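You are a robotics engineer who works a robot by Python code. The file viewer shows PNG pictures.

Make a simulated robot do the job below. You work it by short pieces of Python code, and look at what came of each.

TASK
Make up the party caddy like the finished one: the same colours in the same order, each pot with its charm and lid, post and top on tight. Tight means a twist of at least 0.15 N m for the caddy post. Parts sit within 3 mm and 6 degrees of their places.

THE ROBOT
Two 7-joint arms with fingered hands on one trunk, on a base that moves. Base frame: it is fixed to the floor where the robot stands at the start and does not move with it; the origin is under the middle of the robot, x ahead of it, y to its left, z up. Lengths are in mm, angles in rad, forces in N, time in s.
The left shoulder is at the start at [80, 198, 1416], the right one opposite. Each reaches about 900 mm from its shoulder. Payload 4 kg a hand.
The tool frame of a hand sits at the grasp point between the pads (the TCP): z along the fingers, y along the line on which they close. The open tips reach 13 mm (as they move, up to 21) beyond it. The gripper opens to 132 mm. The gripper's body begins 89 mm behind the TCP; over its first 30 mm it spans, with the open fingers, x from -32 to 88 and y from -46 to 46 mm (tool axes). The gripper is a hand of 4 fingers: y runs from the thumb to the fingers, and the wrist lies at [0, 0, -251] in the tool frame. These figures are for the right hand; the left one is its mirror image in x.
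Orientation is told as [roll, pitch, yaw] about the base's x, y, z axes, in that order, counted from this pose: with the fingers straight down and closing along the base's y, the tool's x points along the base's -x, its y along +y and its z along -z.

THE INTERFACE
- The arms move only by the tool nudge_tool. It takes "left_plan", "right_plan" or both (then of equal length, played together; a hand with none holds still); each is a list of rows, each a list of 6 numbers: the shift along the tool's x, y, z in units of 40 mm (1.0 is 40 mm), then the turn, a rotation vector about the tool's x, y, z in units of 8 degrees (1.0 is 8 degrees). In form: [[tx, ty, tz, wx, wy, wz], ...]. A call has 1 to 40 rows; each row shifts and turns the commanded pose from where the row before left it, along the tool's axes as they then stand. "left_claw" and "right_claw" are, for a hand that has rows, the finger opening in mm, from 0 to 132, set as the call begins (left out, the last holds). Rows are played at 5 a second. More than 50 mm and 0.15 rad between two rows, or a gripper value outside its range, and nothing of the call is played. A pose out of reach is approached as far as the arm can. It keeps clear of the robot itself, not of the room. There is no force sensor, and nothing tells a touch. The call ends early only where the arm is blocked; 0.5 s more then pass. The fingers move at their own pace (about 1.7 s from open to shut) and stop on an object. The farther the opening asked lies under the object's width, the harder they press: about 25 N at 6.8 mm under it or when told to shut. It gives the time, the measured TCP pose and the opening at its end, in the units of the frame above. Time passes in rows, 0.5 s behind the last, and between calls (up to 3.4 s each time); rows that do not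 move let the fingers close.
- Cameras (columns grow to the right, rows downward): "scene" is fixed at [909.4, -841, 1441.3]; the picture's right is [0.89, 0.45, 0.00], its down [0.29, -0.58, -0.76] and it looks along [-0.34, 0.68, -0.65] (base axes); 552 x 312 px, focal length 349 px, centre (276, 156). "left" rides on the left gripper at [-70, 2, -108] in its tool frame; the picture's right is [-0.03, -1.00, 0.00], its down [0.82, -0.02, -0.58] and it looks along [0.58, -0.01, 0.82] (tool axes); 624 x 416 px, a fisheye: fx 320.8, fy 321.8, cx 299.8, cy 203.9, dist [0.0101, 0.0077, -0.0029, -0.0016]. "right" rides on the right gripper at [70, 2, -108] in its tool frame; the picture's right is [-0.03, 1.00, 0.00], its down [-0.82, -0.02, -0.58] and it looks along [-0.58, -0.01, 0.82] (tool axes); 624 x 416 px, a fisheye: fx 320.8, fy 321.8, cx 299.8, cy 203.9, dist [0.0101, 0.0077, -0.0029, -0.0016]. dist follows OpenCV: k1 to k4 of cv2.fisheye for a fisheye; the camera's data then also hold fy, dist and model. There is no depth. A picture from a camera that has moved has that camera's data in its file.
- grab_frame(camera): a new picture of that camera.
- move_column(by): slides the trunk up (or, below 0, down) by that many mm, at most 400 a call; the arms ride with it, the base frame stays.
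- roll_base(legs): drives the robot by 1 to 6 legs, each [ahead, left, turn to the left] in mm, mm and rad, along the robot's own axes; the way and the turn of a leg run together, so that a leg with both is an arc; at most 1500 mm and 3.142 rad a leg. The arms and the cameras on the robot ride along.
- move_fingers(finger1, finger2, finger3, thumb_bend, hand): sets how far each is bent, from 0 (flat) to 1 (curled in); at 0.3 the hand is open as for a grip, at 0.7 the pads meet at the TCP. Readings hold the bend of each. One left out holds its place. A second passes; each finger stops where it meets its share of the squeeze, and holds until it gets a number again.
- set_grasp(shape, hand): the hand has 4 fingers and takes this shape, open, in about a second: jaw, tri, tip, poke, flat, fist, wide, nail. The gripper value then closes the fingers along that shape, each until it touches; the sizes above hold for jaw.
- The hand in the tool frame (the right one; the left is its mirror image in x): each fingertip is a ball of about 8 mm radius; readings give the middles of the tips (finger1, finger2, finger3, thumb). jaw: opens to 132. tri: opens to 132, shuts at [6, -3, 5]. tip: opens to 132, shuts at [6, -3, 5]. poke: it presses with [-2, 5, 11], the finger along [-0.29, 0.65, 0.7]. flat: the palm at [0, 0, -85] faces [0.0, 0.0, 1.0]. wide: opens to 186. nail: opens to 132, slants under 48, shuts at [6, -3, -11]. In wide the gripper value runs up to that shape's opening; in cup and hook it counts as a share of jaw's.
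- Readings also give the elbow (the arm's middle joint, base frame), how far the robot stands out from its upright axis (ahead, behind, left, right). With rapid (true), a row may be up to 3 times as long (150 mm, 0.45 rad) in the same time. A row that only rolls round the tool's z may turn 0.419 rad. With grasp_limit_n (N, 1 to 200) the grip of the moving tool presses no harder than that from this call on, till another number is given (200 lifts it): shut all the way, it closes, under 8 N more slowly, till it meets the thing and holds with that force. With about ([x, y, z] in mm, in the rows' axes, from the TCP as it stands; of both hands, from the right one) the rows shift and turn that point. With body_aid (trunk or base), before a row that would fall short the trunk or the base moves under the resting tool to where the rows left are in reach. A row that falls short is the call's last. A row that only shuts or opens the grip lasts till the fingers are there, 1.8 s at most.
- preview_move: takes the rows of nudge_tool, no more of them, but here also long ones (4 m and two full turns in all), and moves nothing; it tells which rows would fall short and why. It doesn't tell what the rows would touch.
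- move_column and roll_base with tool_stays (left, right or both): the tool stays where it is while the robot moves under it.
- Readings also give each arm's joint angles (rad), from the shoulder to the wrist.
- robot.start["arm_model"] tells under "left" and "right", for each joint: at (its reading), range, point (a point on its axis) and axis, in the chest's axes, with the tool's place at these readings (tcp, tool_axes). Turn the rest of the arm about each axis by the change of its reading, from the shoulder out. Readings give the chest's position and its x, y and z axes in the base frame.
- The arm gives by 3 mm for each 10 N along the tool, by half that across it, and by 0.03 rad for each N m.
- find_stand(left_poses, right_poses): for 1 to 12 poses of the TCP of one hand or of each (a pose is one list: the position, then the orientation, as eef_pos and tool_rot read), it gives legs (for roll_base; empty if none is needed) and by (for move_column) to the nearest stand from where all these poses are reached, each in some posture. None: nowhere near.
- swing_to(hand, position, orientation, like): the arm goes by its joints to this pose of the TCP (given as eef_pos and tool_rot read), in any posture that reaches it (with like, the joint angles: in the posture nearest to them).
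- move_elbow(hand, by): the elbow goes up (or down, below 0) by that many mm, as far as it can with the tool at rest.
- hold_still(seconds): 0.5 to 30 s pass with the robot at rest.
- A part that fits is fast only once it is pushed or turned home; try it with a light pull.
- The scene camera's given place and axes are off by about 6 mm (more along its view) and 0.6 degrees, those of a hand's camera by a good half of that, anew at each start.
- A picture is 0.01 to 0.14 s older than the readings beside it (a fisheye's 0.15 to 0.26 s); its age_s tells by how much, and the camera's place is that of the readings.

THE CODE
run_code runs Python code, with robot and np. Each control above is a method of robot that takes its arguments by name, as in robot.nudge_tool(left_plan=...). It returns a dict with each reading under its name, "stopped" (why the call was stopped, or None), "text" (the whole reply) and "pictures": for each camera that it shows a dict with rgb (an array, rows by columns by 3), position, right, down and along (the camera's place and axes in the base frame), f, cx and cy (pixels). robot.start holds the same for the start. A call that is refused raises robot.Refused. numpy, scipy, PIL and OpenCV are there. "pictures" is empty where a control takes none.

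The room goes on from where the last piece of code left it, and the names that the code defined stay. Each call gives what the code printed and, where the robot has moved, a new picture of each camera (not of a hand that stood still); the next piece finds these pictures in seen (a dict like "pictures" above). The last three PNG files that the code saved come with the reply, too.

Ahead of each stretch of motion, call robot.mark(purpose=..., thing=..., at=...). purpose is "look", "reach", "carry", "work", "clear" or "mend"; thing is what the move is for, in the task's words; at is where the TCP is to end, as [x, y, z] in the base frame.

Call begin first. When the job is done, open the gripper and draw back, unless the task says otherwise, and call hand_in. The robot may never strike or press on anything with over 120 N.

Request:
begin()

```text
The code runs in /workdir/runs/start0.
time_s: 0.0
left_eef_pos: [381.8, 69.3, 990.6]
left_tool_rot: [0.0, 0.001, 0.001]
left_width: 131.9
left_shape: jaw
left_bend: [0.3, 0.3, 0.3, 0.3]
left_fingertips: [[-18.2, 73.4, 4.9], [18.7, 73.5, 5.2], [18.2, -73.3, 4.5], [-18.1, -73.6, 5.1]]
left_joint angles: [-0.401, -0.515, 1.063, 1.461, 1.998, 2.693, -2.311]
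left_elbow: [118.1, 182.7, 1148.2]
right_eef_pos: [383.4, -251.7, 991.2]
right_tool_rot: [0.0, -0.001, 0.002]
right_width: 131.8
right_shape: jaw
right_bend: [0.3, 0.3, 0.3, 0.3]
right_fingertips: [[18.1, 74.1, 5.6], [-18.0, 74.7, 4.5], [-18.0, -73.6, 4.8], [17.2, -73.8, 4.6]]
right_joint angles: [0.176, -0.686, 1.23, 1.414, 2.11, 2.56, 0.363]
right_elbow: [89.6, -199.2, 1158.5]
trunk travel left (down, up): [-826.0, 14.0]
robot x, y, heading: [4.3, -0.6, 0.001]
stands out: [477.0, 275.0, 302.0, 334.0]
chest position: [0.9, 0.0, 1416.3]
chest axes: [[1.0, 0.0, -0.0012], [0.0, 1.0, 0.0003], [0.0012, -0.0003, 1.0]]
at 0 s; pictures: scene, right, left
```

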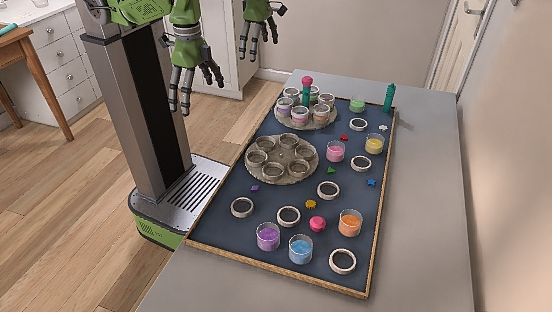

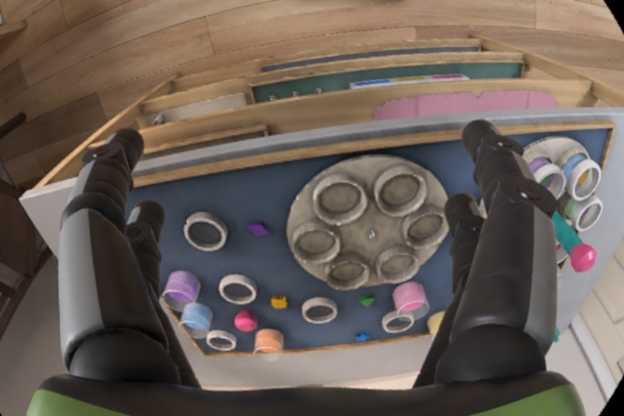

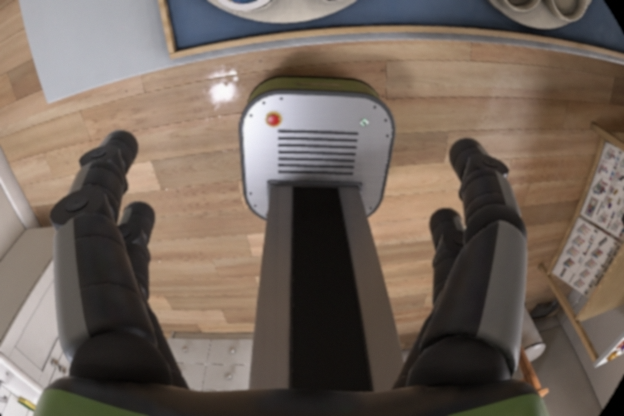

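```python
import numpy as np, cv2
from PIL import Image
S=robot.start
print(S.keys())
for k,p in S['pictures'].items():
    print(k,{a:(b if a!='rgb' else b.shape) for a,b in p.items()})
print(S['arm_model'])
def up(img,box,s,name):
    x0,y0,x1,y1=box
    c=cv2.resize(img[y0:y1,x0:x1],None,fx=s,fy=s,interpolation=cv2.INTER_CUBIC)
    Image.fromarray(c).save(name)
up(S['pictures']['scene']['rgb'],(170,60,420,312),5,'a.png')
up(S['pictures']['right']['rgb'],(140,110,624,380),3,'b.png')
```

```text
dict_keys(['stopped', 'text', 'time_s', 'left_eef_pos', 'left_tool_rot', 'left_width', 'left_shape', 'left_bend', 'left_fingertips', 'left_joint angles', 'left_elbow', 'right_eef_pos', 'right_tool_rot', 'right_width', 'right_shape', 'right_bend', 'right_fingertips', 'right_joint angles', 'right_elbow', 'trunk travel left (down, up)', 'robot x, y, heading', 'stands out', 'chest position', 'chest axes', 'pictures', 'arm_model'])
scene {'position': array([ 909.4, -841. , 1441.3]), 'right': array([0.8916, 0.4528, 0.    ]), 'down': array([ 0.2947, -0.5802, -0.7593]), 'along': array([-0.3438,  0.677 , -0.6508]), 'f': 349.3, 'cx': 276.0, 'cy': 156.0, 'age_s': 0.087, 'rgb': (312, 552, 3)}
right {'position': array([ 313.7, -249.8, 1099.2]), 'right': array([2.550e-02, 9.997e-01, 7.000e-04]), 'down': array([ 0.8167, -0.0212,  0.5767]), 'along': array([ 0.5765, -0.0141, -0.817 ]), 'f': 320.8, 'cx': 299.8, 'cy': 203.9, 'fy': 321.8, 'dist': array([ 0.0101,  0.0077, -0.0029, -0.0016]), 'model': 'fisheye', 'age_s': 0.176, 'rgb': (416, 624, 3)}
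left {'position': array([ 451.7,   70. , 1098.8]), 'right': array([ 2.590e-02, -9.997e-01, -5.000e-04]), 'down': array([-0.8151, -0.0214,  0.579 ]), 'along': array([-0.5789, -0.0146, -0.8153]), 'f': 320.8, 'cx': 299.8, 'cy': 203.9, 'fy': 321.8, 'dist': array([ 0.0101,  0.0077, -0.0029, -0.0016]), 'model': 'fisheye', 'age_s': 0.232, 'rgb': (416, 624, 3)}
{'left': {'at': [-0.40195, -0.51435, 1.0636, 1.46119, 1.99927, 2.69322, -2.31151], 'range': [[-1.8675, 1.8675], [-1.15192, 2.16421], [-0.45379, 1.65806], [0.03491, 2.56563], [-2.86234, 2.86234], [-2.86234, 2.86234], [-3.00197, 3.00197]], 'point': [[78.3, 198.0, 100.2], [78.4, 198.0, 0.2], [2.5, 230.3, -146.1], [111.6, 183.9, -270.4], [207.0, 143.3, -261.3], [379.7, 69.9, -172.8], [379.8, 69.9, -242.8]], 'axis': [[-0.0012, 0.0003, 1.0], [-0.3912, -0.9203, -0.0001], [-0.3912, -0.9203, -0.0001], [-0.3912, -0.9203, -0.0001], [-0.8322, 0.3538, -0.4268], [-0.585, 0.6395, 0.4989], [-0.0011, 0.001, 1.0]], 'slides': [False, False, False, False, False, False, False], 'tcp': [380.0, 69.7, -424.1], 'tool_axes': [[-1.0, -0.0002, -0.0011], [-0.0002, 1.0, -0.001], [0.0011, -0.001, -1.0]]}, 'right': {'at': [0.17575, -0.68557, 1.22993, 1.41337, 2.11028, 2.56057, 0.36355], 'range': [[-1.8675, 1.8675], [-1.15192, 2.16421], [-0.45379, 1.65806], [0.03491, 2.56563], [-2.86234, 2.86234], [-2.86234, 2.86234], [-3.00197, 3.00197]], 'point': [[78.3, -197.0, 100.3], [78.4, -197.1, 0.3], [-26.2, -178.5, -129.8], [89.9, -199.2, -254.7], [192.3, -217.3, -251.1], [381.5, -250.9, -172.6], [381.6, -250.9, -242.6]], 'axis': [[0.0012, -0.0003, -1.0], [-0.1748, -0.9846, 0.0001], [-0.1748, -0.9846, 0.0001], [-0.1748, -0.9846, 0.0001], [0.9114, -0.1618, 0.3783], [0.8104, 0.3078, -0.4986], [0.0019, 0.0001, -1.0]], 'slides': [False, False, False, False, False,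 False, False], 'tcp': [381.9, -250.9, -424.0], 'tool_axes': [[-1.0, 0.0002, -0.0019], [0.0002, 1.0, 0.0001], [0.0019, 0.0001, -1.0]]}}
at 0 s; pictures: a.png, b.png
```

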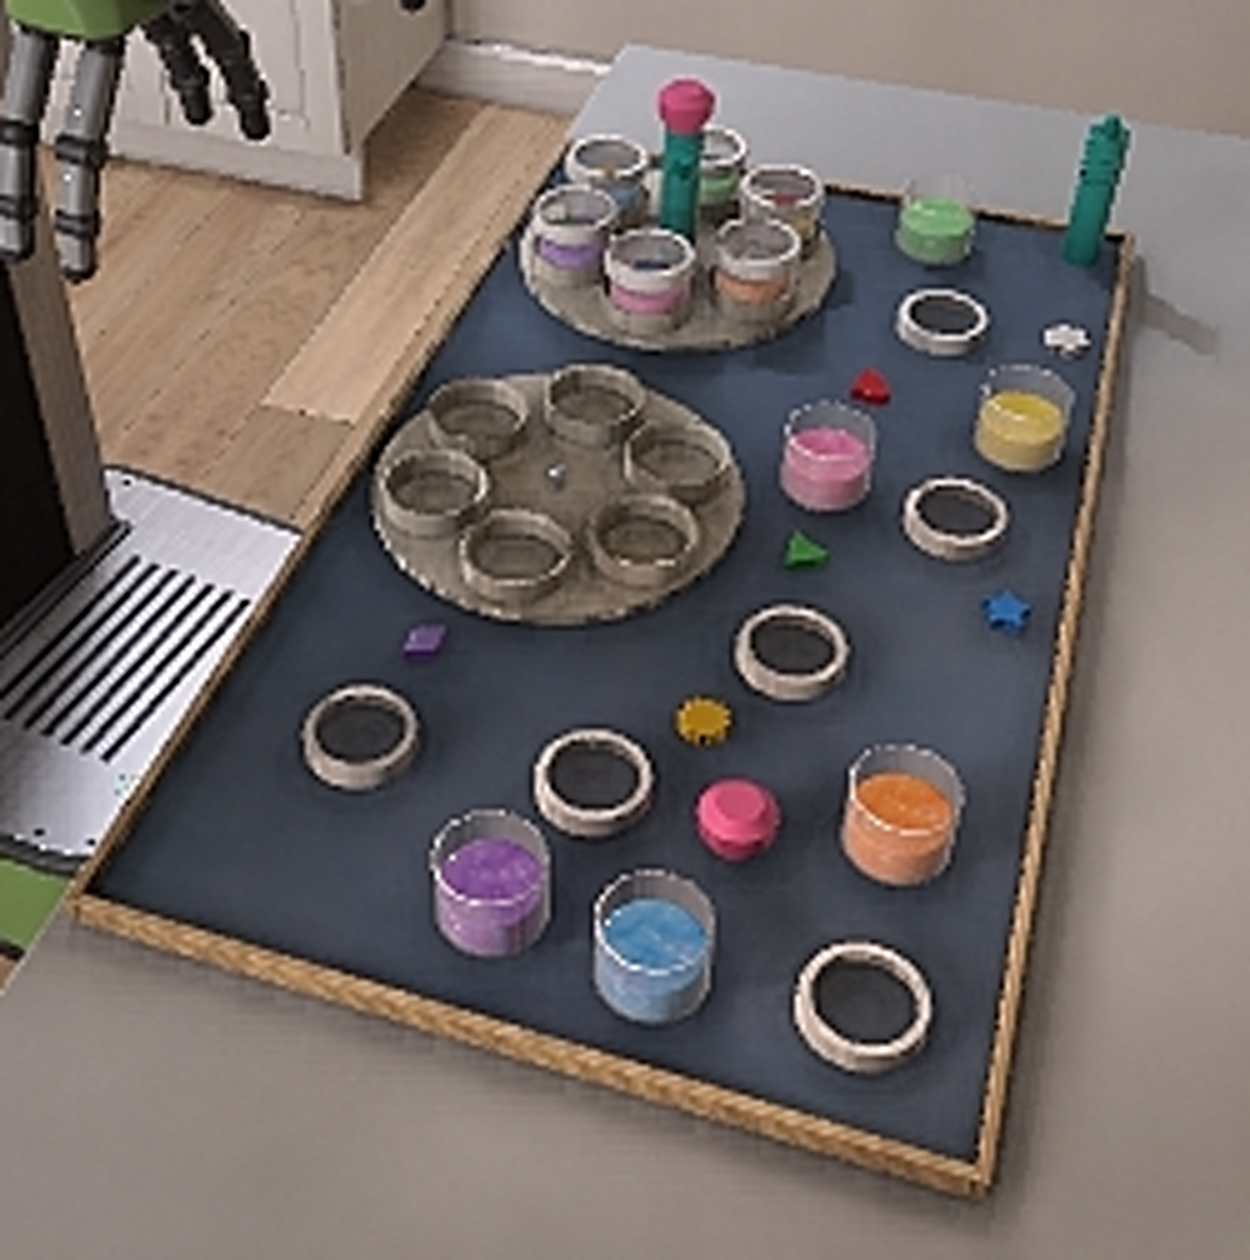

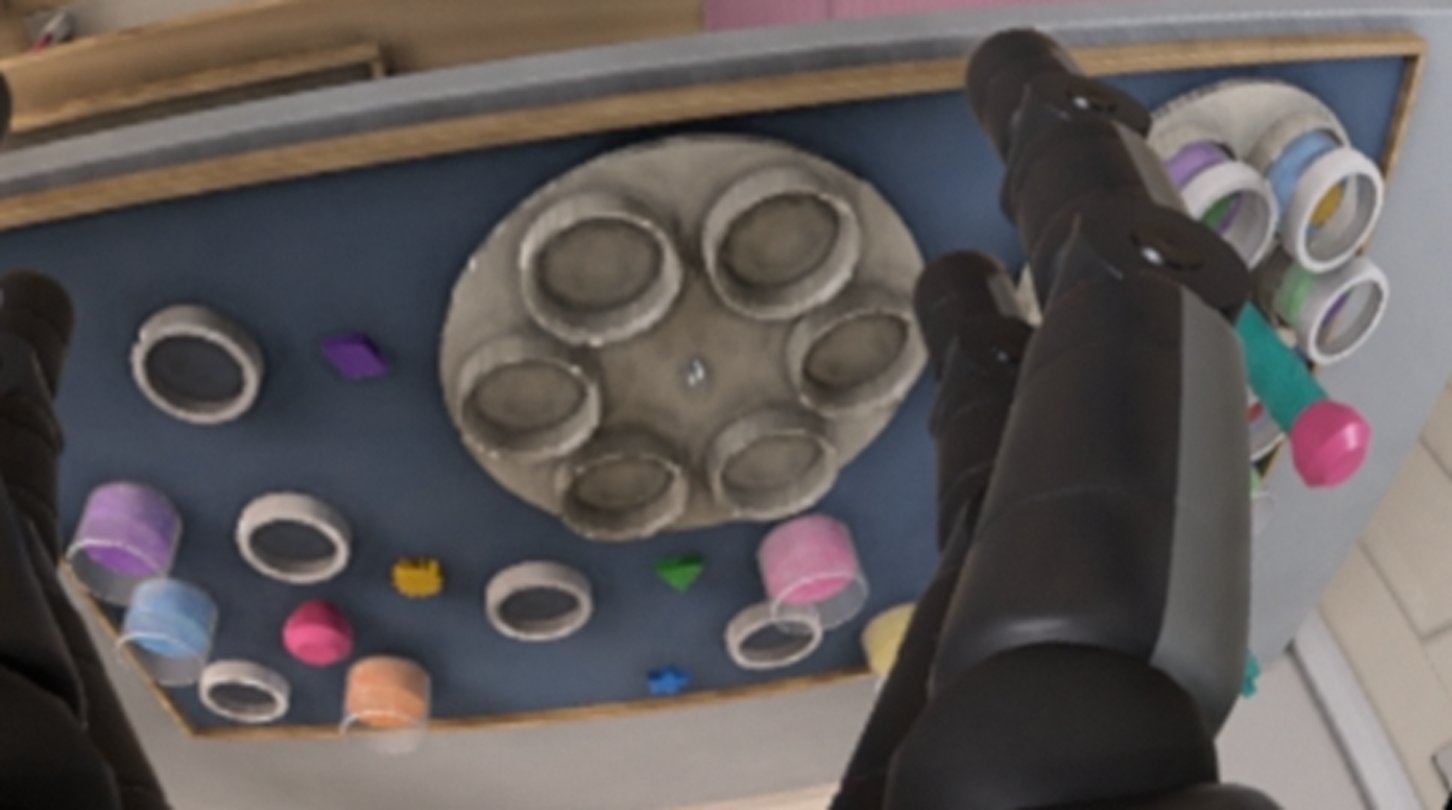

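```python
def ray(p,u,v):
    if p.get('model')=='fisheye':
        x=(u-p['cx'])/p['f']; y=(v-p['cy'])/p['fy']
        td=np.hypot(x,y); k=p['dist']; t=td
        for _ in range(20):
            t=td/(1+k[0]*t**2+k[1]*t**4+k[2]*t**6+k[3]*t**8)
        s=np.sin(t)/max(td,1e-9)
        d=x*s*p['right']+y*s*p['down']+np.cos(t)*p['along']
    else:
        d=(u-p['cx'])/p['f']*p['right']+(v-p['cy'])/p['f']*p['down']+p['along']
    return np.array(p['position'],float),d/np.linalg.norm(d)
def proj(p,X):
    X=np.atleast_2d(np.array(X,float))-p['position']
    x=X@p['right'];y=X@p['down'];z=X@p['along']
    if p.get('model')=='fisheye':
        r=np.hypot(x,y);t=np.arctan2(r,z);k=p['dist']
        td=t*(1+k[0]*t**2+k[1]*t**4+k[2]*t**6+k[3]*t**8)
        s=td/np.maximum(r,1e-9)
        return np.c_[p['cx']+p['f']*x*s,p['cy']+p['fy']*y*s]
    return np.c_[p['cx']+p['f']*x/z,p['cy']+p['f']*y/z]
def onz(p,u,v,z):
    o,d=ray(p,u,v); return o+d*(z-o[2])/d[2]
def tri(obs):
    A=np.zeros((3,3));b=np.zeros(3);R=[]
    for p,u,v in obs:
        o,d=ray(p,u,v);M=np.eye(3)-np.outer(d,d);A+=M;b+=M@o;R.append((M,o))
    X=np.linalg.solve(A,b)
    return X,[round(float(np.linalg.norm(M@(X-o))),1) for M,o in R]
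def avg(cam,n=8):
    ps=[robot.grab_frame(camera=cam)['pictures'][cam] for _ in range(n)]
    p=dict(ps[-1]);p['rgb']=np.mean([q['rgb'].astype(float) for q in ps],0).round().astype(np.uint8);return p
sc0=avg('scene',6); r0=avg('right',4)
print(np.abs(sc0['rgb'].astype(int)-S['pictures']['scene']['rgb']).mean())
sa=lambda x,y:(170+(x+.5)/5-.5,60+(y+.5)/5-.5)
rb=lambda x,y:(140+(x+.5)/3-.5,110+(y+.5)/3-.5)
pairs={'stud':((556,472),(695,372)),'purple_ch':((425,638),(355,357)),'yellow_ch':((704,718),(417,577)),'green_ch':((805,550),(680,571)),'blue_ch':((1007,610),(667,680)),
'lid1':((361,730),(197,368)),'lid2':((594,776),(294,543)),'lid3':((792,645),(539,605)),'lid4':((956,512),(773,637)),'lid5':((863,998),(244,695)),'top':((738,812),(318,635)),'reftop':((686,100),(1330,445)),
'corner':((985,1185),(192,735))}
for k,(a,b) in pairs.items():
    print(k,*[np.round(x,1) for x in tri([(sc0,*sa(*a)),(r0,*rb(*b))])])
up(sc0['rgb'],(265,65,405,140),10,'a.png')
up(r0['rgb'],(500,125,624,290),8,'b.png')
```

```text
0.6230142140468228
stud [ 577.4 -163.1  798.2] [3.9 3.9]
purple_ch [ 571.1 -305.3  791.4] [4.5 4.5]
yellow_ch [ 721.6 -290.3  790.9] [3.9 3.9]
green_ch [ 724.2 -151.6  789.9] [3.5 3.5]
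blue_ch [ 835.4 -146.1  790. ] [2.6 2.6]
lid1 [ 574.6 -374.9  793.2] [4.4 4.4]
lid2 [ 689.6 -350.1  794.1] [3.9 3.9]
lid3 [ 743.9 -226.5  794.1] [3.5 3.5]
lid4 [789.8 -87.8 793.8] [3.1 3.1]
lid5 [ 842.9 -408.5  795.3] [3.8 3.8]
top [ 760.6 -347.   802.8] [4.5 4.5]
reftop [543.6  94.9 902.6] [0.9 0.9]
corner [ 911.9 -462.6  790.5] [3.2 3.2]
at 0 s; pictures: a.png, b.png
```

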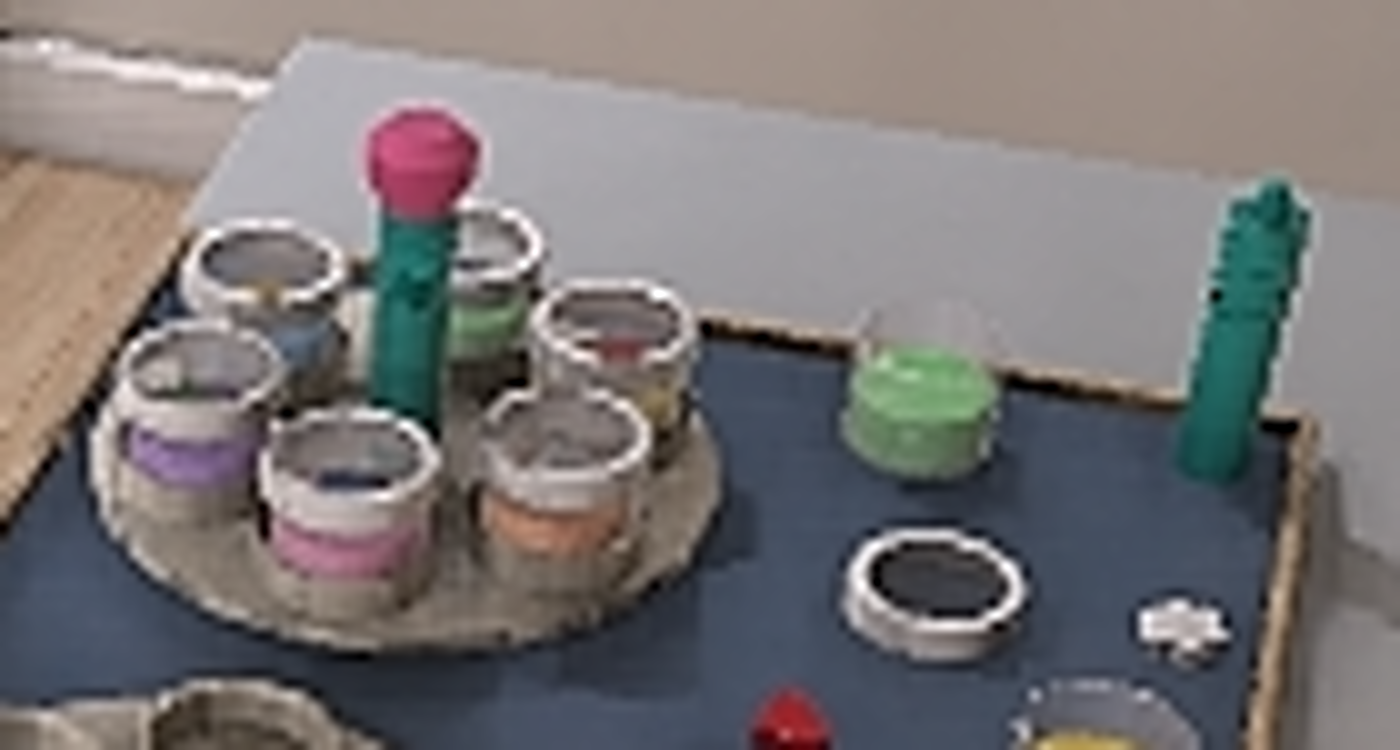

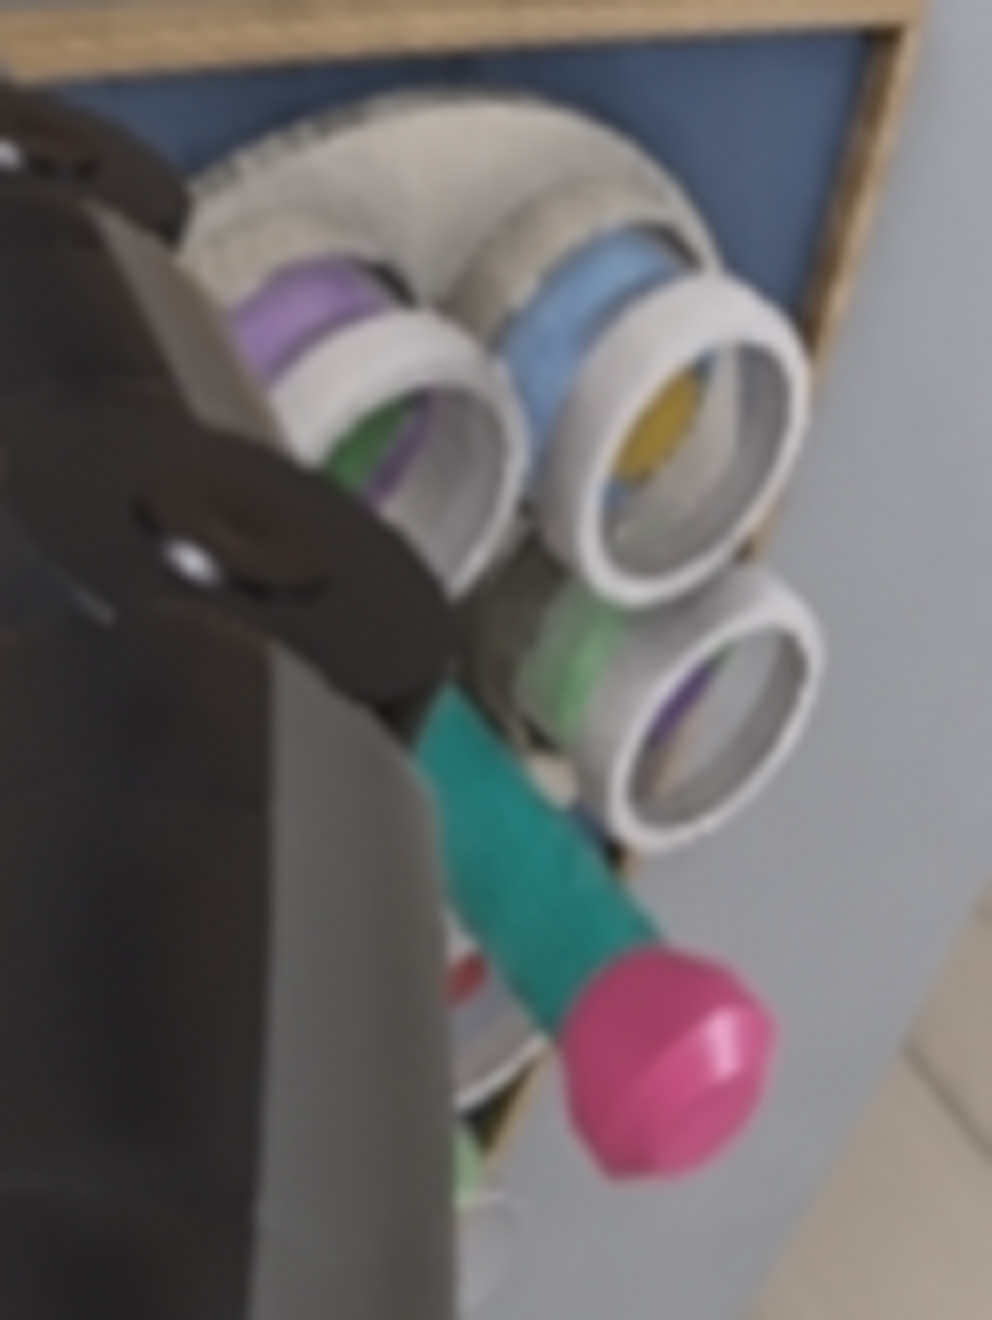

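```python
l0=S['pictures']['left']
print('table edge (right cam)',[np.round(onz(r0,u,v,778)) for u,v in [(21,192),(150,155),(300,129),(450,117),(610,110)]])
print('tray inner corner',np.round(onz(r0,609,129,785)),np.round(onz(sc0,187,240,790)),np.round(onz(sc0,367,297,790)),np.round(onz(sc0,396,107,790)))
print('table edge (left cam)',[np.round(onz(l0,u,v,778)) for u,v in [(48,102),(180,66),(300,45),(450,41),(600,60)]])
print('table scene',[np.round(onz(sc0,u,v,778)) for u,v in [(135,311),(170,258),(295,69),(455,94),(474,311)]])
for z in (150,250,300): print('base front',z,[np.round(onz(l0,u,v,z)) for u,v in [(315,78),(250,95),(385,100),(241,150),(394,150)]])
print('base tri',tri([(l0,364,122),(sc0,194.5,216.5)]))
print('shelf bottoms',[np.round(onz(r0,u,v,0)) for u,v in [(175,75),(300,50),(485,38)]])
things={'purple':(491,915),'blue':(654,985),'orange':(899,848),'pink':(826,480),'yellow':(1018,445),'green':(935,245),'post':(1083,257),'red':(870,390),'white':(1066,342),'lid6':(941,328)}
for k,v in things.items(): print(k,np.round(onz(sc0,*sa(*v),787)))
up(l0['rgb'],(150,0,480,260),4,'a.png')
up(r0['rgb'],(0,0,624,260),2.4,'b.png')
```

```text
table edge (right cam) [array([ 506., -696.,  778.]), array([ 465., -432.,  778.]), array([ 443., -253.,  778.]), array([426., -84., 778.]), array([388., 192., 778.])]
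tray inner corner [415. 195. 785.] [ 519. -511.  790.] [ 914. -459.  790.] [815. 253. 790.]
table edge (left cam) [array([371., 382., 778.]), array([393., 191., 778.]), array([411.,  69., 778.]), array([431., -84., 778.]), array([ 461., -317.,  778.])]
table scene [array([ 525., -682.,  778.]), array([ 508., -560.,  778.]), array([380., 375., 778.]), array([988., 460., 778.]), array([1106., -387.,  778.])]
base front 150 [array([234.,  20., 150.]), array([178., 215., 150.]), array([ 178., -200.,  150.]), array([-10., 253., 150.]), array([   7., -257.,  150.])]
base front 250 [array([257.,  25., 250.]), array([207., 199., 250.]), array([ 207., -172.,  250.]), array([ 39., 233., 250.]), array([  54., -223.,  250.])]
base front 300 [array([268.,  28., 300.]), array([221., 192., 300.]), array([ 221., -158.,  300.]), array([ 63., 224., 300.]), array([  77., -205.,  300.])]
base tri (array([ 138.0517011 , -119.76112665,  242.67506759]), [3.6, 3.6])
shelf bottoms [array([ 519., -698.,    0.]), array([ 466., -252.,    0.]), array([378., 416.,   0.])]
purple [ 682. -434.  787.]
blue [ 761. -433.  787.]
orange [ 833. -315.  787.]
pink [714. -82. 787.]
yellow [804.  -1. 787.]
green [697. 187. 787.]
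post [791. 218. 787.]
red [709.  11. 787.]
white [804. 115. 787.]
lid6 [729.  94. 787.]
at 0 s; pictures: a.png, b.png
```

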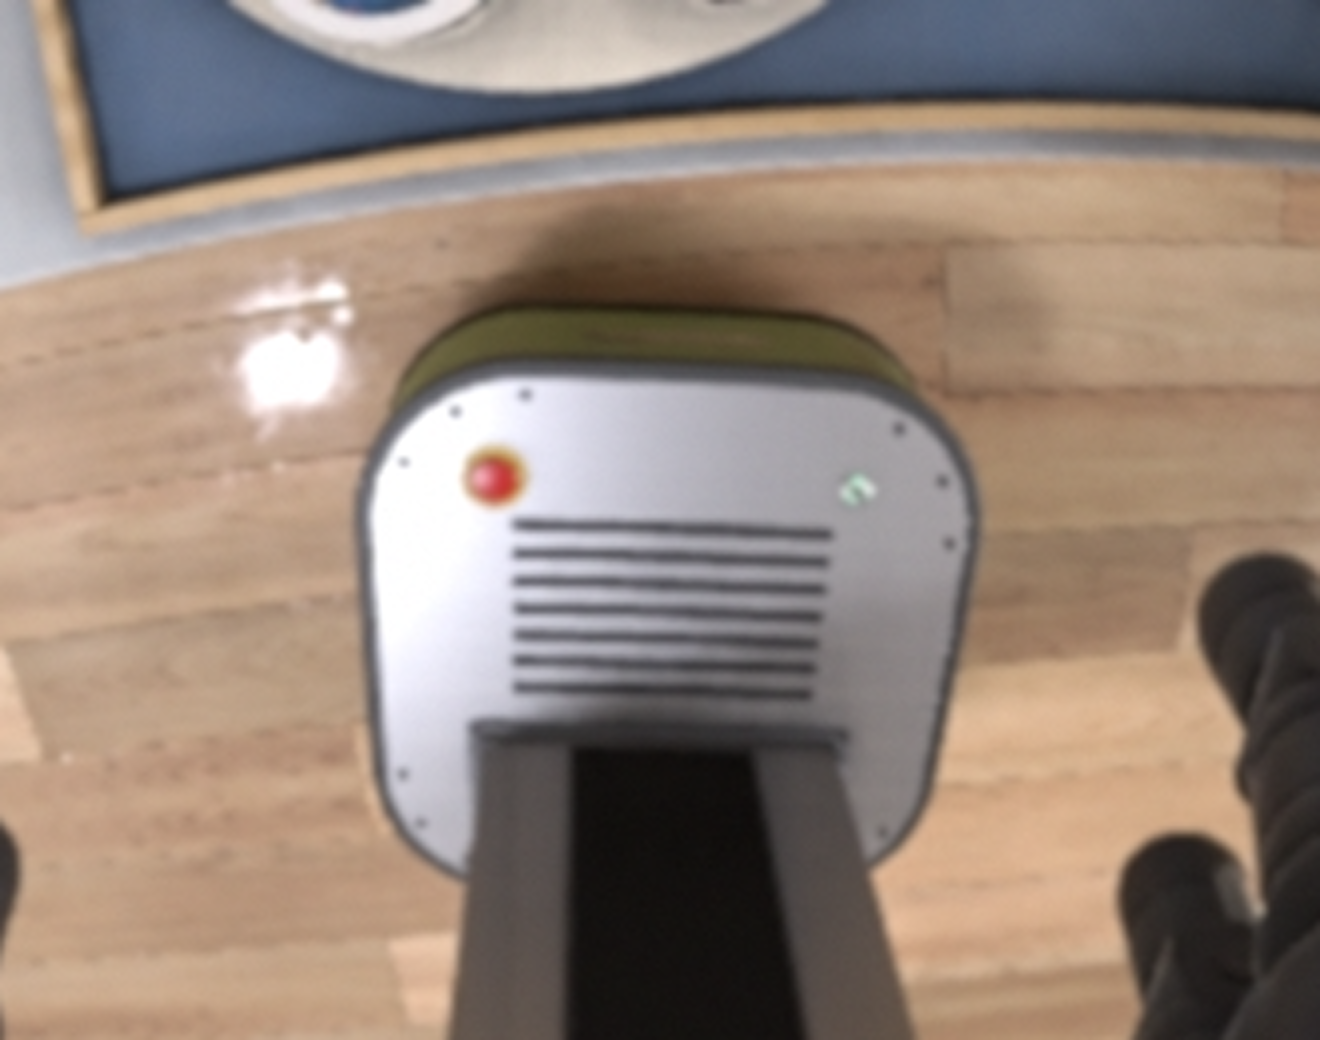

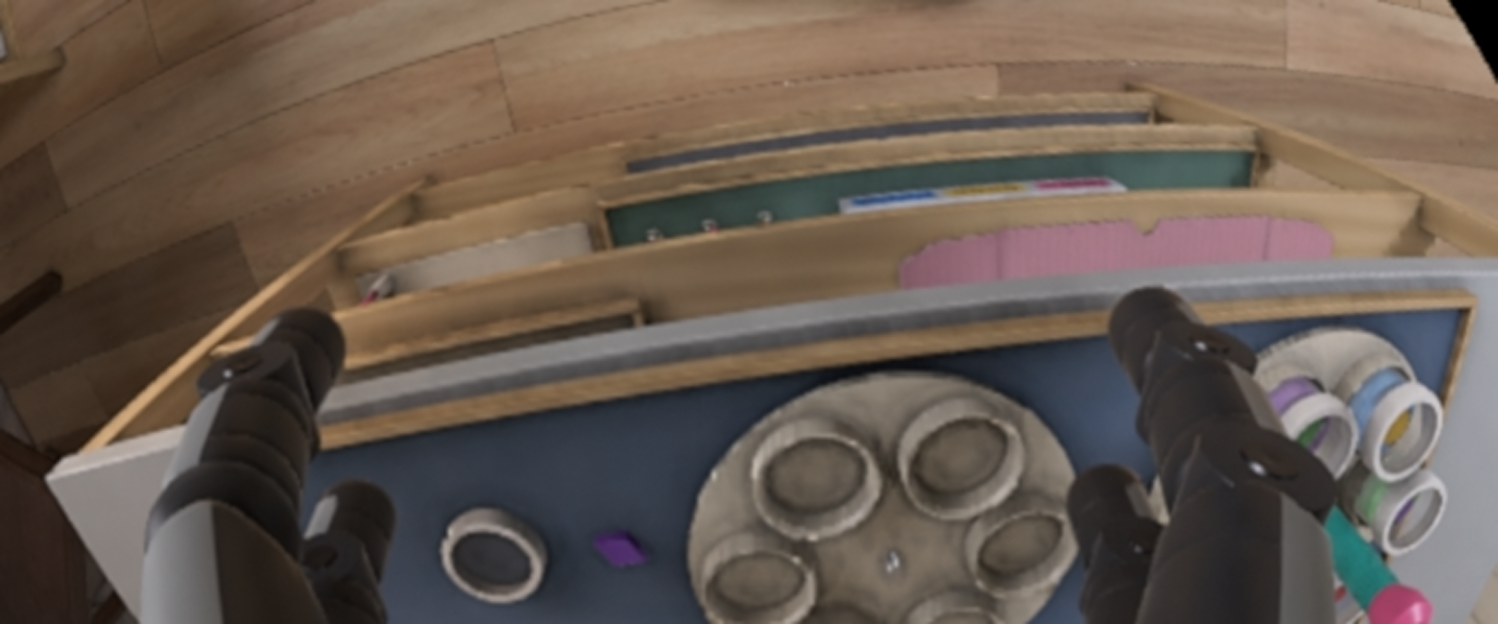

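```python
from scipy.spatial.transform import Rotation as Rot
from scipy.optimize import least_squares
AM=S['arm_model']
R0=np.diag([-1.,1,-1])
def Rtool(rpy): return Rot.from_euler('xyz',rpy).as_matrix()@R0
def rpy_of(R): return Rot.from_matrix(R@R0.T).as_euler('xyz')
def fk(h,q):
    m=AM[h];R=np.eye(3);t=np.zeros(3);pts=[]
    for i in range(7):
        a=np.array(m['axis'][i]);a=a/np.linalg.norm(a);p=np.array(m['point'][i])
        pts.append(R@p+t)
        Ri=Rot.from_rotvec(a*(q[i]-m['at'][i])).as_matrix()
        t=R@(p-Ri@p)+t;R=R@Ri
    return R@np.array(m['tcp'])+t,R@np.array(m['tool_axes']).T,pts
def ik(h,P,Rm,stand,q0=None):
    x,y,th,z=stand;Rz=Rot.from_euler('z',th).as_matrix()
    Pc=Rz.T@(np.array(P)-[x,y,z]);Rc=Rz.T@Rm
    m=AM[h];lo,hi=np.array(m['range']).T
    q0=np.array(m['at']) if q0 is None else q0
    def f(q):
        p,R,_=fk(h,q);return np.r_[p-Pc,200*Rot.from_matrix(R@Rc.T).as_rotvec(),0.3*(q-q0)]
    r=least_squares(f,np.clip(q0,lo+.031,hi-.031),bounds=(lo+.03,hi-.03),max_nfev=60)
    return r.x,np.linalg.norm(r.fun[:6])
objs={'stud':(577,-163),'purple_ch':(571,-305),'yellow_ch':(722,-290),'green_ch':(724,-152),'blue_ch':(835,-146),'lid1':(575,-375),'lid2':(690,-350),'lid3':(744,-226),'lid4':(790,-88),'lid5':(843,-408),'top':(761,-347),
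'purple':(682,-434),'blue':(761,-433),'orange':(833,-315),'pink':(714,-82),'yellow':(804,-1),'green':(697,187),'post':(791,218),'red':(709,11),'white':(804,115),'lid6':(729,94),'near':(510,-170)}
th=0.13
u,v=417-285,-210
bx,by=u*np.cos(th)-v*np.sin(th),u*np.sin(th)+v*np.cos(th);print(bx,by)
for z in (1250,1150):
    print(z)
    for k,o in objs.items():
        e=[]
        for h,yaw in(('right',0.13),('left',np.pi)):
            q0=np.array(AM[h]['at']); 
            if h=='left': q0[6]+=np.pi
            for zz in (790,900):
                q,err=ik(h,[*o,zz],Rtool([0,0,yaw]),(bx,by,th,z),q0);e.append(round(err))
        print(' ',k,e,end=';')
    print()
print(robot.find_stand(right_poses=[[843,-408,790,0,0,0.13],[835,-146,790,0,0,0.13],[510,-170,800,0,0,0.13],[761,-433,900,0,0,0.13]],left_poses=[[791,218,900,0,0,3.0],[804,-1,800,0,0,3.0],[577,-163,900,0,0,3.0]])['text'])
```

```text
158.10933992048794 -191.11629085430576
1250
  stud [0, 0, 0, 0];  purple_ch [0, 0, 0, 0];  yellow_ch [0, 0, 0, 0];  green_ch [0, 0, 0, 0];  blue_ch [4, 0, 20, 4];  lid1 [0, 0, 0, 0];  lid2 [0, 0, 0, 0];  lid3 [0, 0, 0, 0];  lid4 [0, 0, 0, 0];  lid5 [0, 0, 95, 77];  top [0, 0, 29, 12];  purple [0, 0, 24, 8];  blue [0, 0, 61, 44];  orange [0, 0, 58, 41];  pink [0, 0, 0, 0];  yellow [29, 13, 0, 0];  green [63, 46, 0, 0];  post [119, 100, 2, 0];  red [0, 0, 0, 0];  white [75, 58, 0, 0];  lid6 [31, 15, 0, 0];  near [0, 0, 0, 0];
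1150
  stud [0, 46, 0, 36];  purple_ch [0, 54, 0, 0];  yellow_ch [0, 0, 0, 0];  green_ch [0, 0, 0, 0];  blue_ch [0, 0, 5, 0];  lid1 [0, 54, 0, 0];  lid2 [0, 25, 0, 0];  lid3 [0, 0, 0, 0];  lid4 [0, 0, 0, 0];  lid5 [0, 0, 78, 72];  top [0, 0, 13, 8];  purple [0, 28, 9, 3];  blue [0, 0, 45, 39];  orange [0, 0, 42, 36];  pink [0, 0, 0, 0];  yellow [14, 8, 0, 0];  green [47, 41, 0, 0];  post [101, 94, 0, 0];  red [0, 0, 0, 0];  white [59, 53, 0, 0];  lid6 [16, 10, 0, 0];  near [0, 54, 0, 51];
legs: None
by: None
at 0 s; pictures: scene
```

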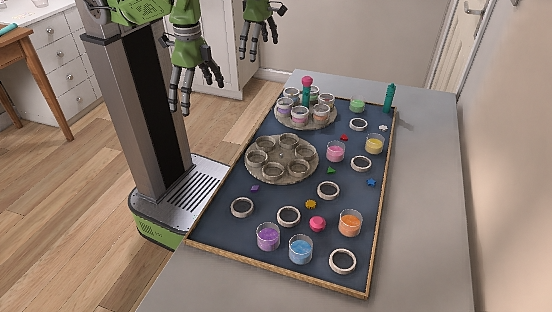

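```python
def fs(**k):
    r=robot.find_stand(**k);print(r.get('legs'),r.get('by'))
fs(right_poses=[[843,-408,790,0,0,0.13]])
fs(right_poses=[[835,-146,790,0,0,0.13]])
fs(left_poses=[[791,218,900,0,0,3.0]])
fs(left_poses=[[791,218,900,0,0,1.5]])
fs(right_poses=[[843,-408,790,0,0,0.13],[510,-170,800,0,0,0.13]])
fs(right_poses=[[843,-408,790,0,0,0.13],[577,-163,900,0,0,0.13]],left_poses=[[791,218,880,0,0,3.0]])
fs(right_poses=[[843,-408,790,0,0,0.13],[835,-146,790,0,0,0.13]],left_poses=[[804,115,790,0,0,3.0]])
for z in (1300,1260,1220):
  for dd in (285,270):
    u,v=417-dd,-215
    bx,by=u*np.cos(th)-v*np.sin(th),u*np.sin(th)+v*np.cos(th)
    out=[]
    for h,k,zz in [('right','lid5',790),('right','blue_ch',790),('right','orange',810),('right','near',900),('right','lid1',880),('right','stud',940),('left','post',870),('left','white',790),('left','yellow',810),('left','stud',940),('left','near',900)]:
        q0=np.array(AM[h]['at']);yaw=0.13
        if h=='left': q0[6]+=np.pi;yaw=np.pi
        q,err=ik(h,[*objs[k],zz],Rtool([0,0,yaw]),(bx,by,th,z),q0);out.append((k,round(err),round(q[2],2),round(q[3],2),round(q[5],2)))
    print(z,dd,[(a,b,float(c),float(d),float(e)) for a,b,c,d,e in out])
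```

```text
[[150.0, -225.0, 0.0], [0.0, 0.0, 0.524]] -300.0
[[150.0, -150.0, 0.0], [0.0, 0.0, 1.047]] -200.0
[[75.0, 75.0, 0.0], [0.0, 0.0, -1.047]] -200.0
[[75.0, 75.0, 0.0], [0.0, 0.0, -1.047]] -200.0
[[150.0, -225.0, 0.0], [0.0, 0.0, 0.524]] -200.0
None None
None None
1300 285 [('lid5', 0, 0.09, 0.46, 1.7), ('blue_ch', 16, -0.21, 0.33, 1.45), ('orange', 0, 0.24, 0.55, 1.85), ('near', 0, 1.2, 1.41, 2.8), ('lid1', 0, 1.24, 1.4, 2.59), ('stud', 0, 1.37, 1.07, 2.83), ('post', 0, 0.0, 0.43, 1.83), ('white', 6, -0.21, 0.33, 1.49), ('yellow', 0, 0.02, 0.46, 1.73), ('stud', 0, 1.29, 1.03, 2.83), ('near', 0, 1.16, 1.34, 2.79)]
1300 270 [('lid5', 0, 0.24, 0.55, 1.8), ('blue_ch', 7, -0.21, 0.33, 1.49), ('orange', 0, 0.35, 0.62, 1.92), ('near', 0, 1.2, 1.46, 2.81), ('lid1', 0, 1.24, 1.45, 2.59), ('stud', 0, 1.41, 1.1, 2.83), ('post', 0, 0.18, 0.54, 1.97), ('white', 0, -0.01, 0.44, 1.65), ('yellow', 0, 0.17, 0.57, 1.84), ('stud', 0, 1.34, 1.05, 2.83), ('near', 0, 1.18, 1.38, 2.8)]
1260 285 [('lid5', 0, 0.26, 0.55, 1.9), ('blue_ch', 6, -0.21, 0.33, 1.58), ('orange', 0, 0.36, 0.61, 2.02), ('near', 0, 1.51, 1.24, 2.83), ('lid1', 0, 1.46, 1.31, 2.7), ('stud', 2, 1.63, 0.88, 2.83), ('post', 0, 0.15, 0.5, 2.03), ('white', 0, 0.01, 0.45, 1.76), ('yellow', 0, 0.18, 0.56, 1.94), ('stud', 0, 1.57, 0.8, 2.83), ('near', 0, 1.46, 1.16, 2.83)]
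1260 270 [('lid5', 0, 0.36, 0.61, 1.97), ('blue_ch', 0, -0.03, 0.41, 1.72), ('orange', 0, 0.45, 0.67, 2.08), ('near', 0, 1.52, 1.29, 2.83), ('lid1', 0, 1.47, 1.37, 2.7), ('stud', 6, 1.63, 0.98, 2.83), ('post', 0, 0.28, 0.58, 2.13), ('white', 0, 0.17, 0.56, 1.88), ('yellow', 0, 0.29, 0.64, 2.02), ('stud', 0, 1.62, 0.83, 2.83), ('near', 0, 1.49, 1.2, 2.83)]
1220 285 [('lid5', 0, 0.37, 0.6, 2.07), ('blue_ch', 0, -0.06, 0.39, 1.78), ('orange', 0, 0.45, 0.65, 2.18), ('near', 14, 1.63, 1.26, 2.83), ('lid1', 3, 1.63, 1.25, 2.83), ('stud', 27, 1.63, 1.0, 2.83), ('post', 0, 0.24, 0.53, 2.18), ('white', 0, 0.17, 0.54, 1.96), ('yellow', 0, 0.28, 0.62, 2.11), ('stud', 19, 1.63, 0.81, 2.83), ('near', 11, 1.63, 1.11, 2.83)]
1220 270 [('lid5', 0, 0.46, 0.65, 2.13), ('blue_ch', 0, 0.16, 0.5, 1.94), ('orange', 0, 0.53, 0.7, 2.24), ('near', 15, 1.63, 1.33, 2.83), ('lid1', 4, 1.63, 1.33, 2.83), ('stud', 31, 1.63, 1.1, 2.83), ('post', 0, 0.36, 0.6, 2.27), ('white', 0, 0.29, 0.62, 2.05), ('yellow', 0, 0.37, 0.68, 2.18), ('stud', 24, 1.63, 0.92, 2.83), ('near', 13, 1.63, 1.19, 2.83)]
at 0 s; pictures: scene
```

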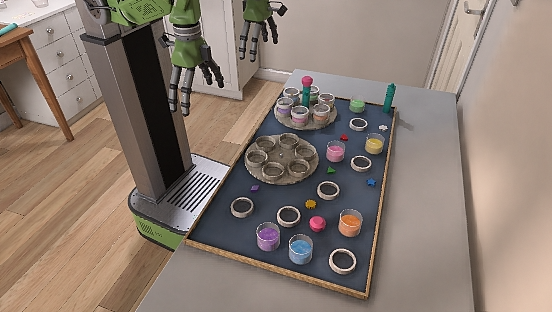

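```python
LOG=[]
def snap(cam,n=3,tag=''):
    rs=[robot.grab_frame(camera=cam) for _ in range(n)]
    p=dict(rs[-1]['pictures'][cam]);p['rgb']=np.mean([r['pictures'][cam]['rgb'].astype(float) for r in rs],0).round().astype(np.uint8)
    p['cam']=cam;p['tag']=tag;p['r']={k:v for k,v in rs[-1].items() if k not in('pictures','text')}
    LOG.append(p);p['id']=len(LOG)-1
    return p
snap('scene',6,'start');snap('right',4,'start');snap('left',4,'start')
print(LOG[1]['r'])
robot.mark(purpose='reach',thing='pots',at=[585,-384,991])
r=robot.roll_base(legs=[[160,-194,0.13]])
print(r['text'])
```

```text
{'stopped': None, 'taken': ''}
time_s: 3.1
left_eef_pos: [544.0, -72.4, 991.4]
left_tool_rot: [0.002, 0.002, 0.124]
left_width: 131.9
left_shape: jaw
left_bend: [0.3, 0.3, 0.3, 0.3]
left_fingertips: [[-18.2, 73.4, 4.9], [18.7, 73.5, 5.2], [18.2, -73.3, 4.5], [-18.1, -73.6, 5.1]]
left_joint angles: [-0.401, -0.534, 1.103, 1.438, 2.004, 2.688, -2.306]
left_elbow: [261.6, 10.5, 1147.9]
right_eef_pos: [584.7, -389.4, 991.0]
right_tool_rot: [0.002, 0.004, 0.123]
right_width: 131.8
right_shape: jaw
right_bend: [0.3, 0.3, 0.3, 0.3]
right_fingertips: [[18.1, 74.1, 5.6], [-18.0, 74.7, 4.5], [-18.0, -73.6, 4.8], [17.2, -73.8, 4.6]]
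right_joint angles: [0.176, -0.66, 1.196, 1.447, 2.061, 2.62, 0.314]
right_elbow: [290.2, -372.2, 1155.8]
trunk travel left (down, up): [-822.0, 18.0]
robot x, y, heading: [170.8, -185.2, 0.124]
stands out: [478.0, 275.0, 302.0, 335.0]
chest position: [175.0, -187.6, 1412.4]
chest axes: [[0.9924, 0.1228, -0.0021], [-0.1228, 0.9924, 0.0013], [0.0022, -0.001, 1.0]]
at 3 s; pictures: scene, right, left
```

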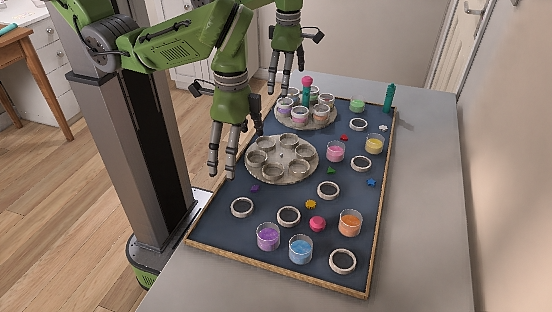

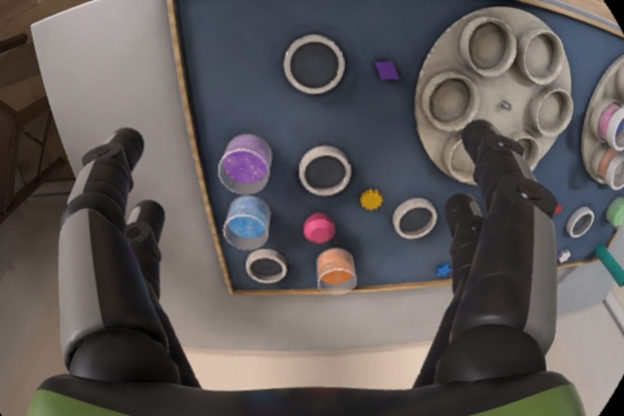

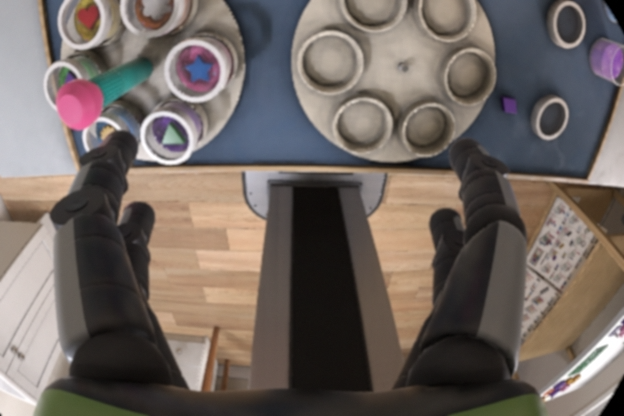

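```python
LAST=r
for p in LOG: p['r']=S
def snap(cam,n=3,tag=''):
    rs=[robot.grab_frame(camera=cam) for _ in range(n)]
    p=dict(rs[-1]['pictures'][cam]);p['rgb']=np.mean([r['pictures'][cam]['rgb'].astype(float) for r in rs],0).round().astype(np.uint8)
    p['cam']=cam;p['tag']=tag;p['r']={k:v for k,v in LAST.items() if k not in('pictures','text')}
    LOG.append(p);p['id']=len(LOG)-1
    return p
s1=snap('scene',4,'stand');r1=snap('right',4,'stand');l1=snap('left',4,'stand')
print(r1['position'],r1['along'],r['pictures']['right']['position'],r['pictures']['right']['along'])
up(l1['rgb'],(30,0,260,180),6,'a.png')
up(l1['rgb'],(280,0,624,180),4,'b.png')
up(r1['rgb'],(200,0,624,310),3.4,'c.png')
```

```text
Traceback (most recent call last):
  File "code7", line 11, in <module>
    print(r1['position'],r1['along'],r['pictures']['right']['position'],r['pictures']['right']['along'])
                                     ~~~~~~~~~~~~~^^^^^^^^^
KeyError: 'right'
at 3 s; pictures: none, as the robot has not moved
```

```python
print(r1['position'],r1['along'],seen['right']['position'],seen['right']['along'])
up(l1['rgb'],(30,0,260,180),6,'a.png')
up(l1['rgb'],(280,0,624,180),4,'b.png')
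up(r1['rgb'],(200,0,624,310),3.4,'c.png')
```

```text
[ 515.7 -396.5 1099.3] [ 0.5723  0.0589 -0.818 ] [ 515.7 -396.5 1099.3] [ 0.5723  0.0589 -0.818 ]
at 3 s; pictures: a.png, b.png, c.png
```

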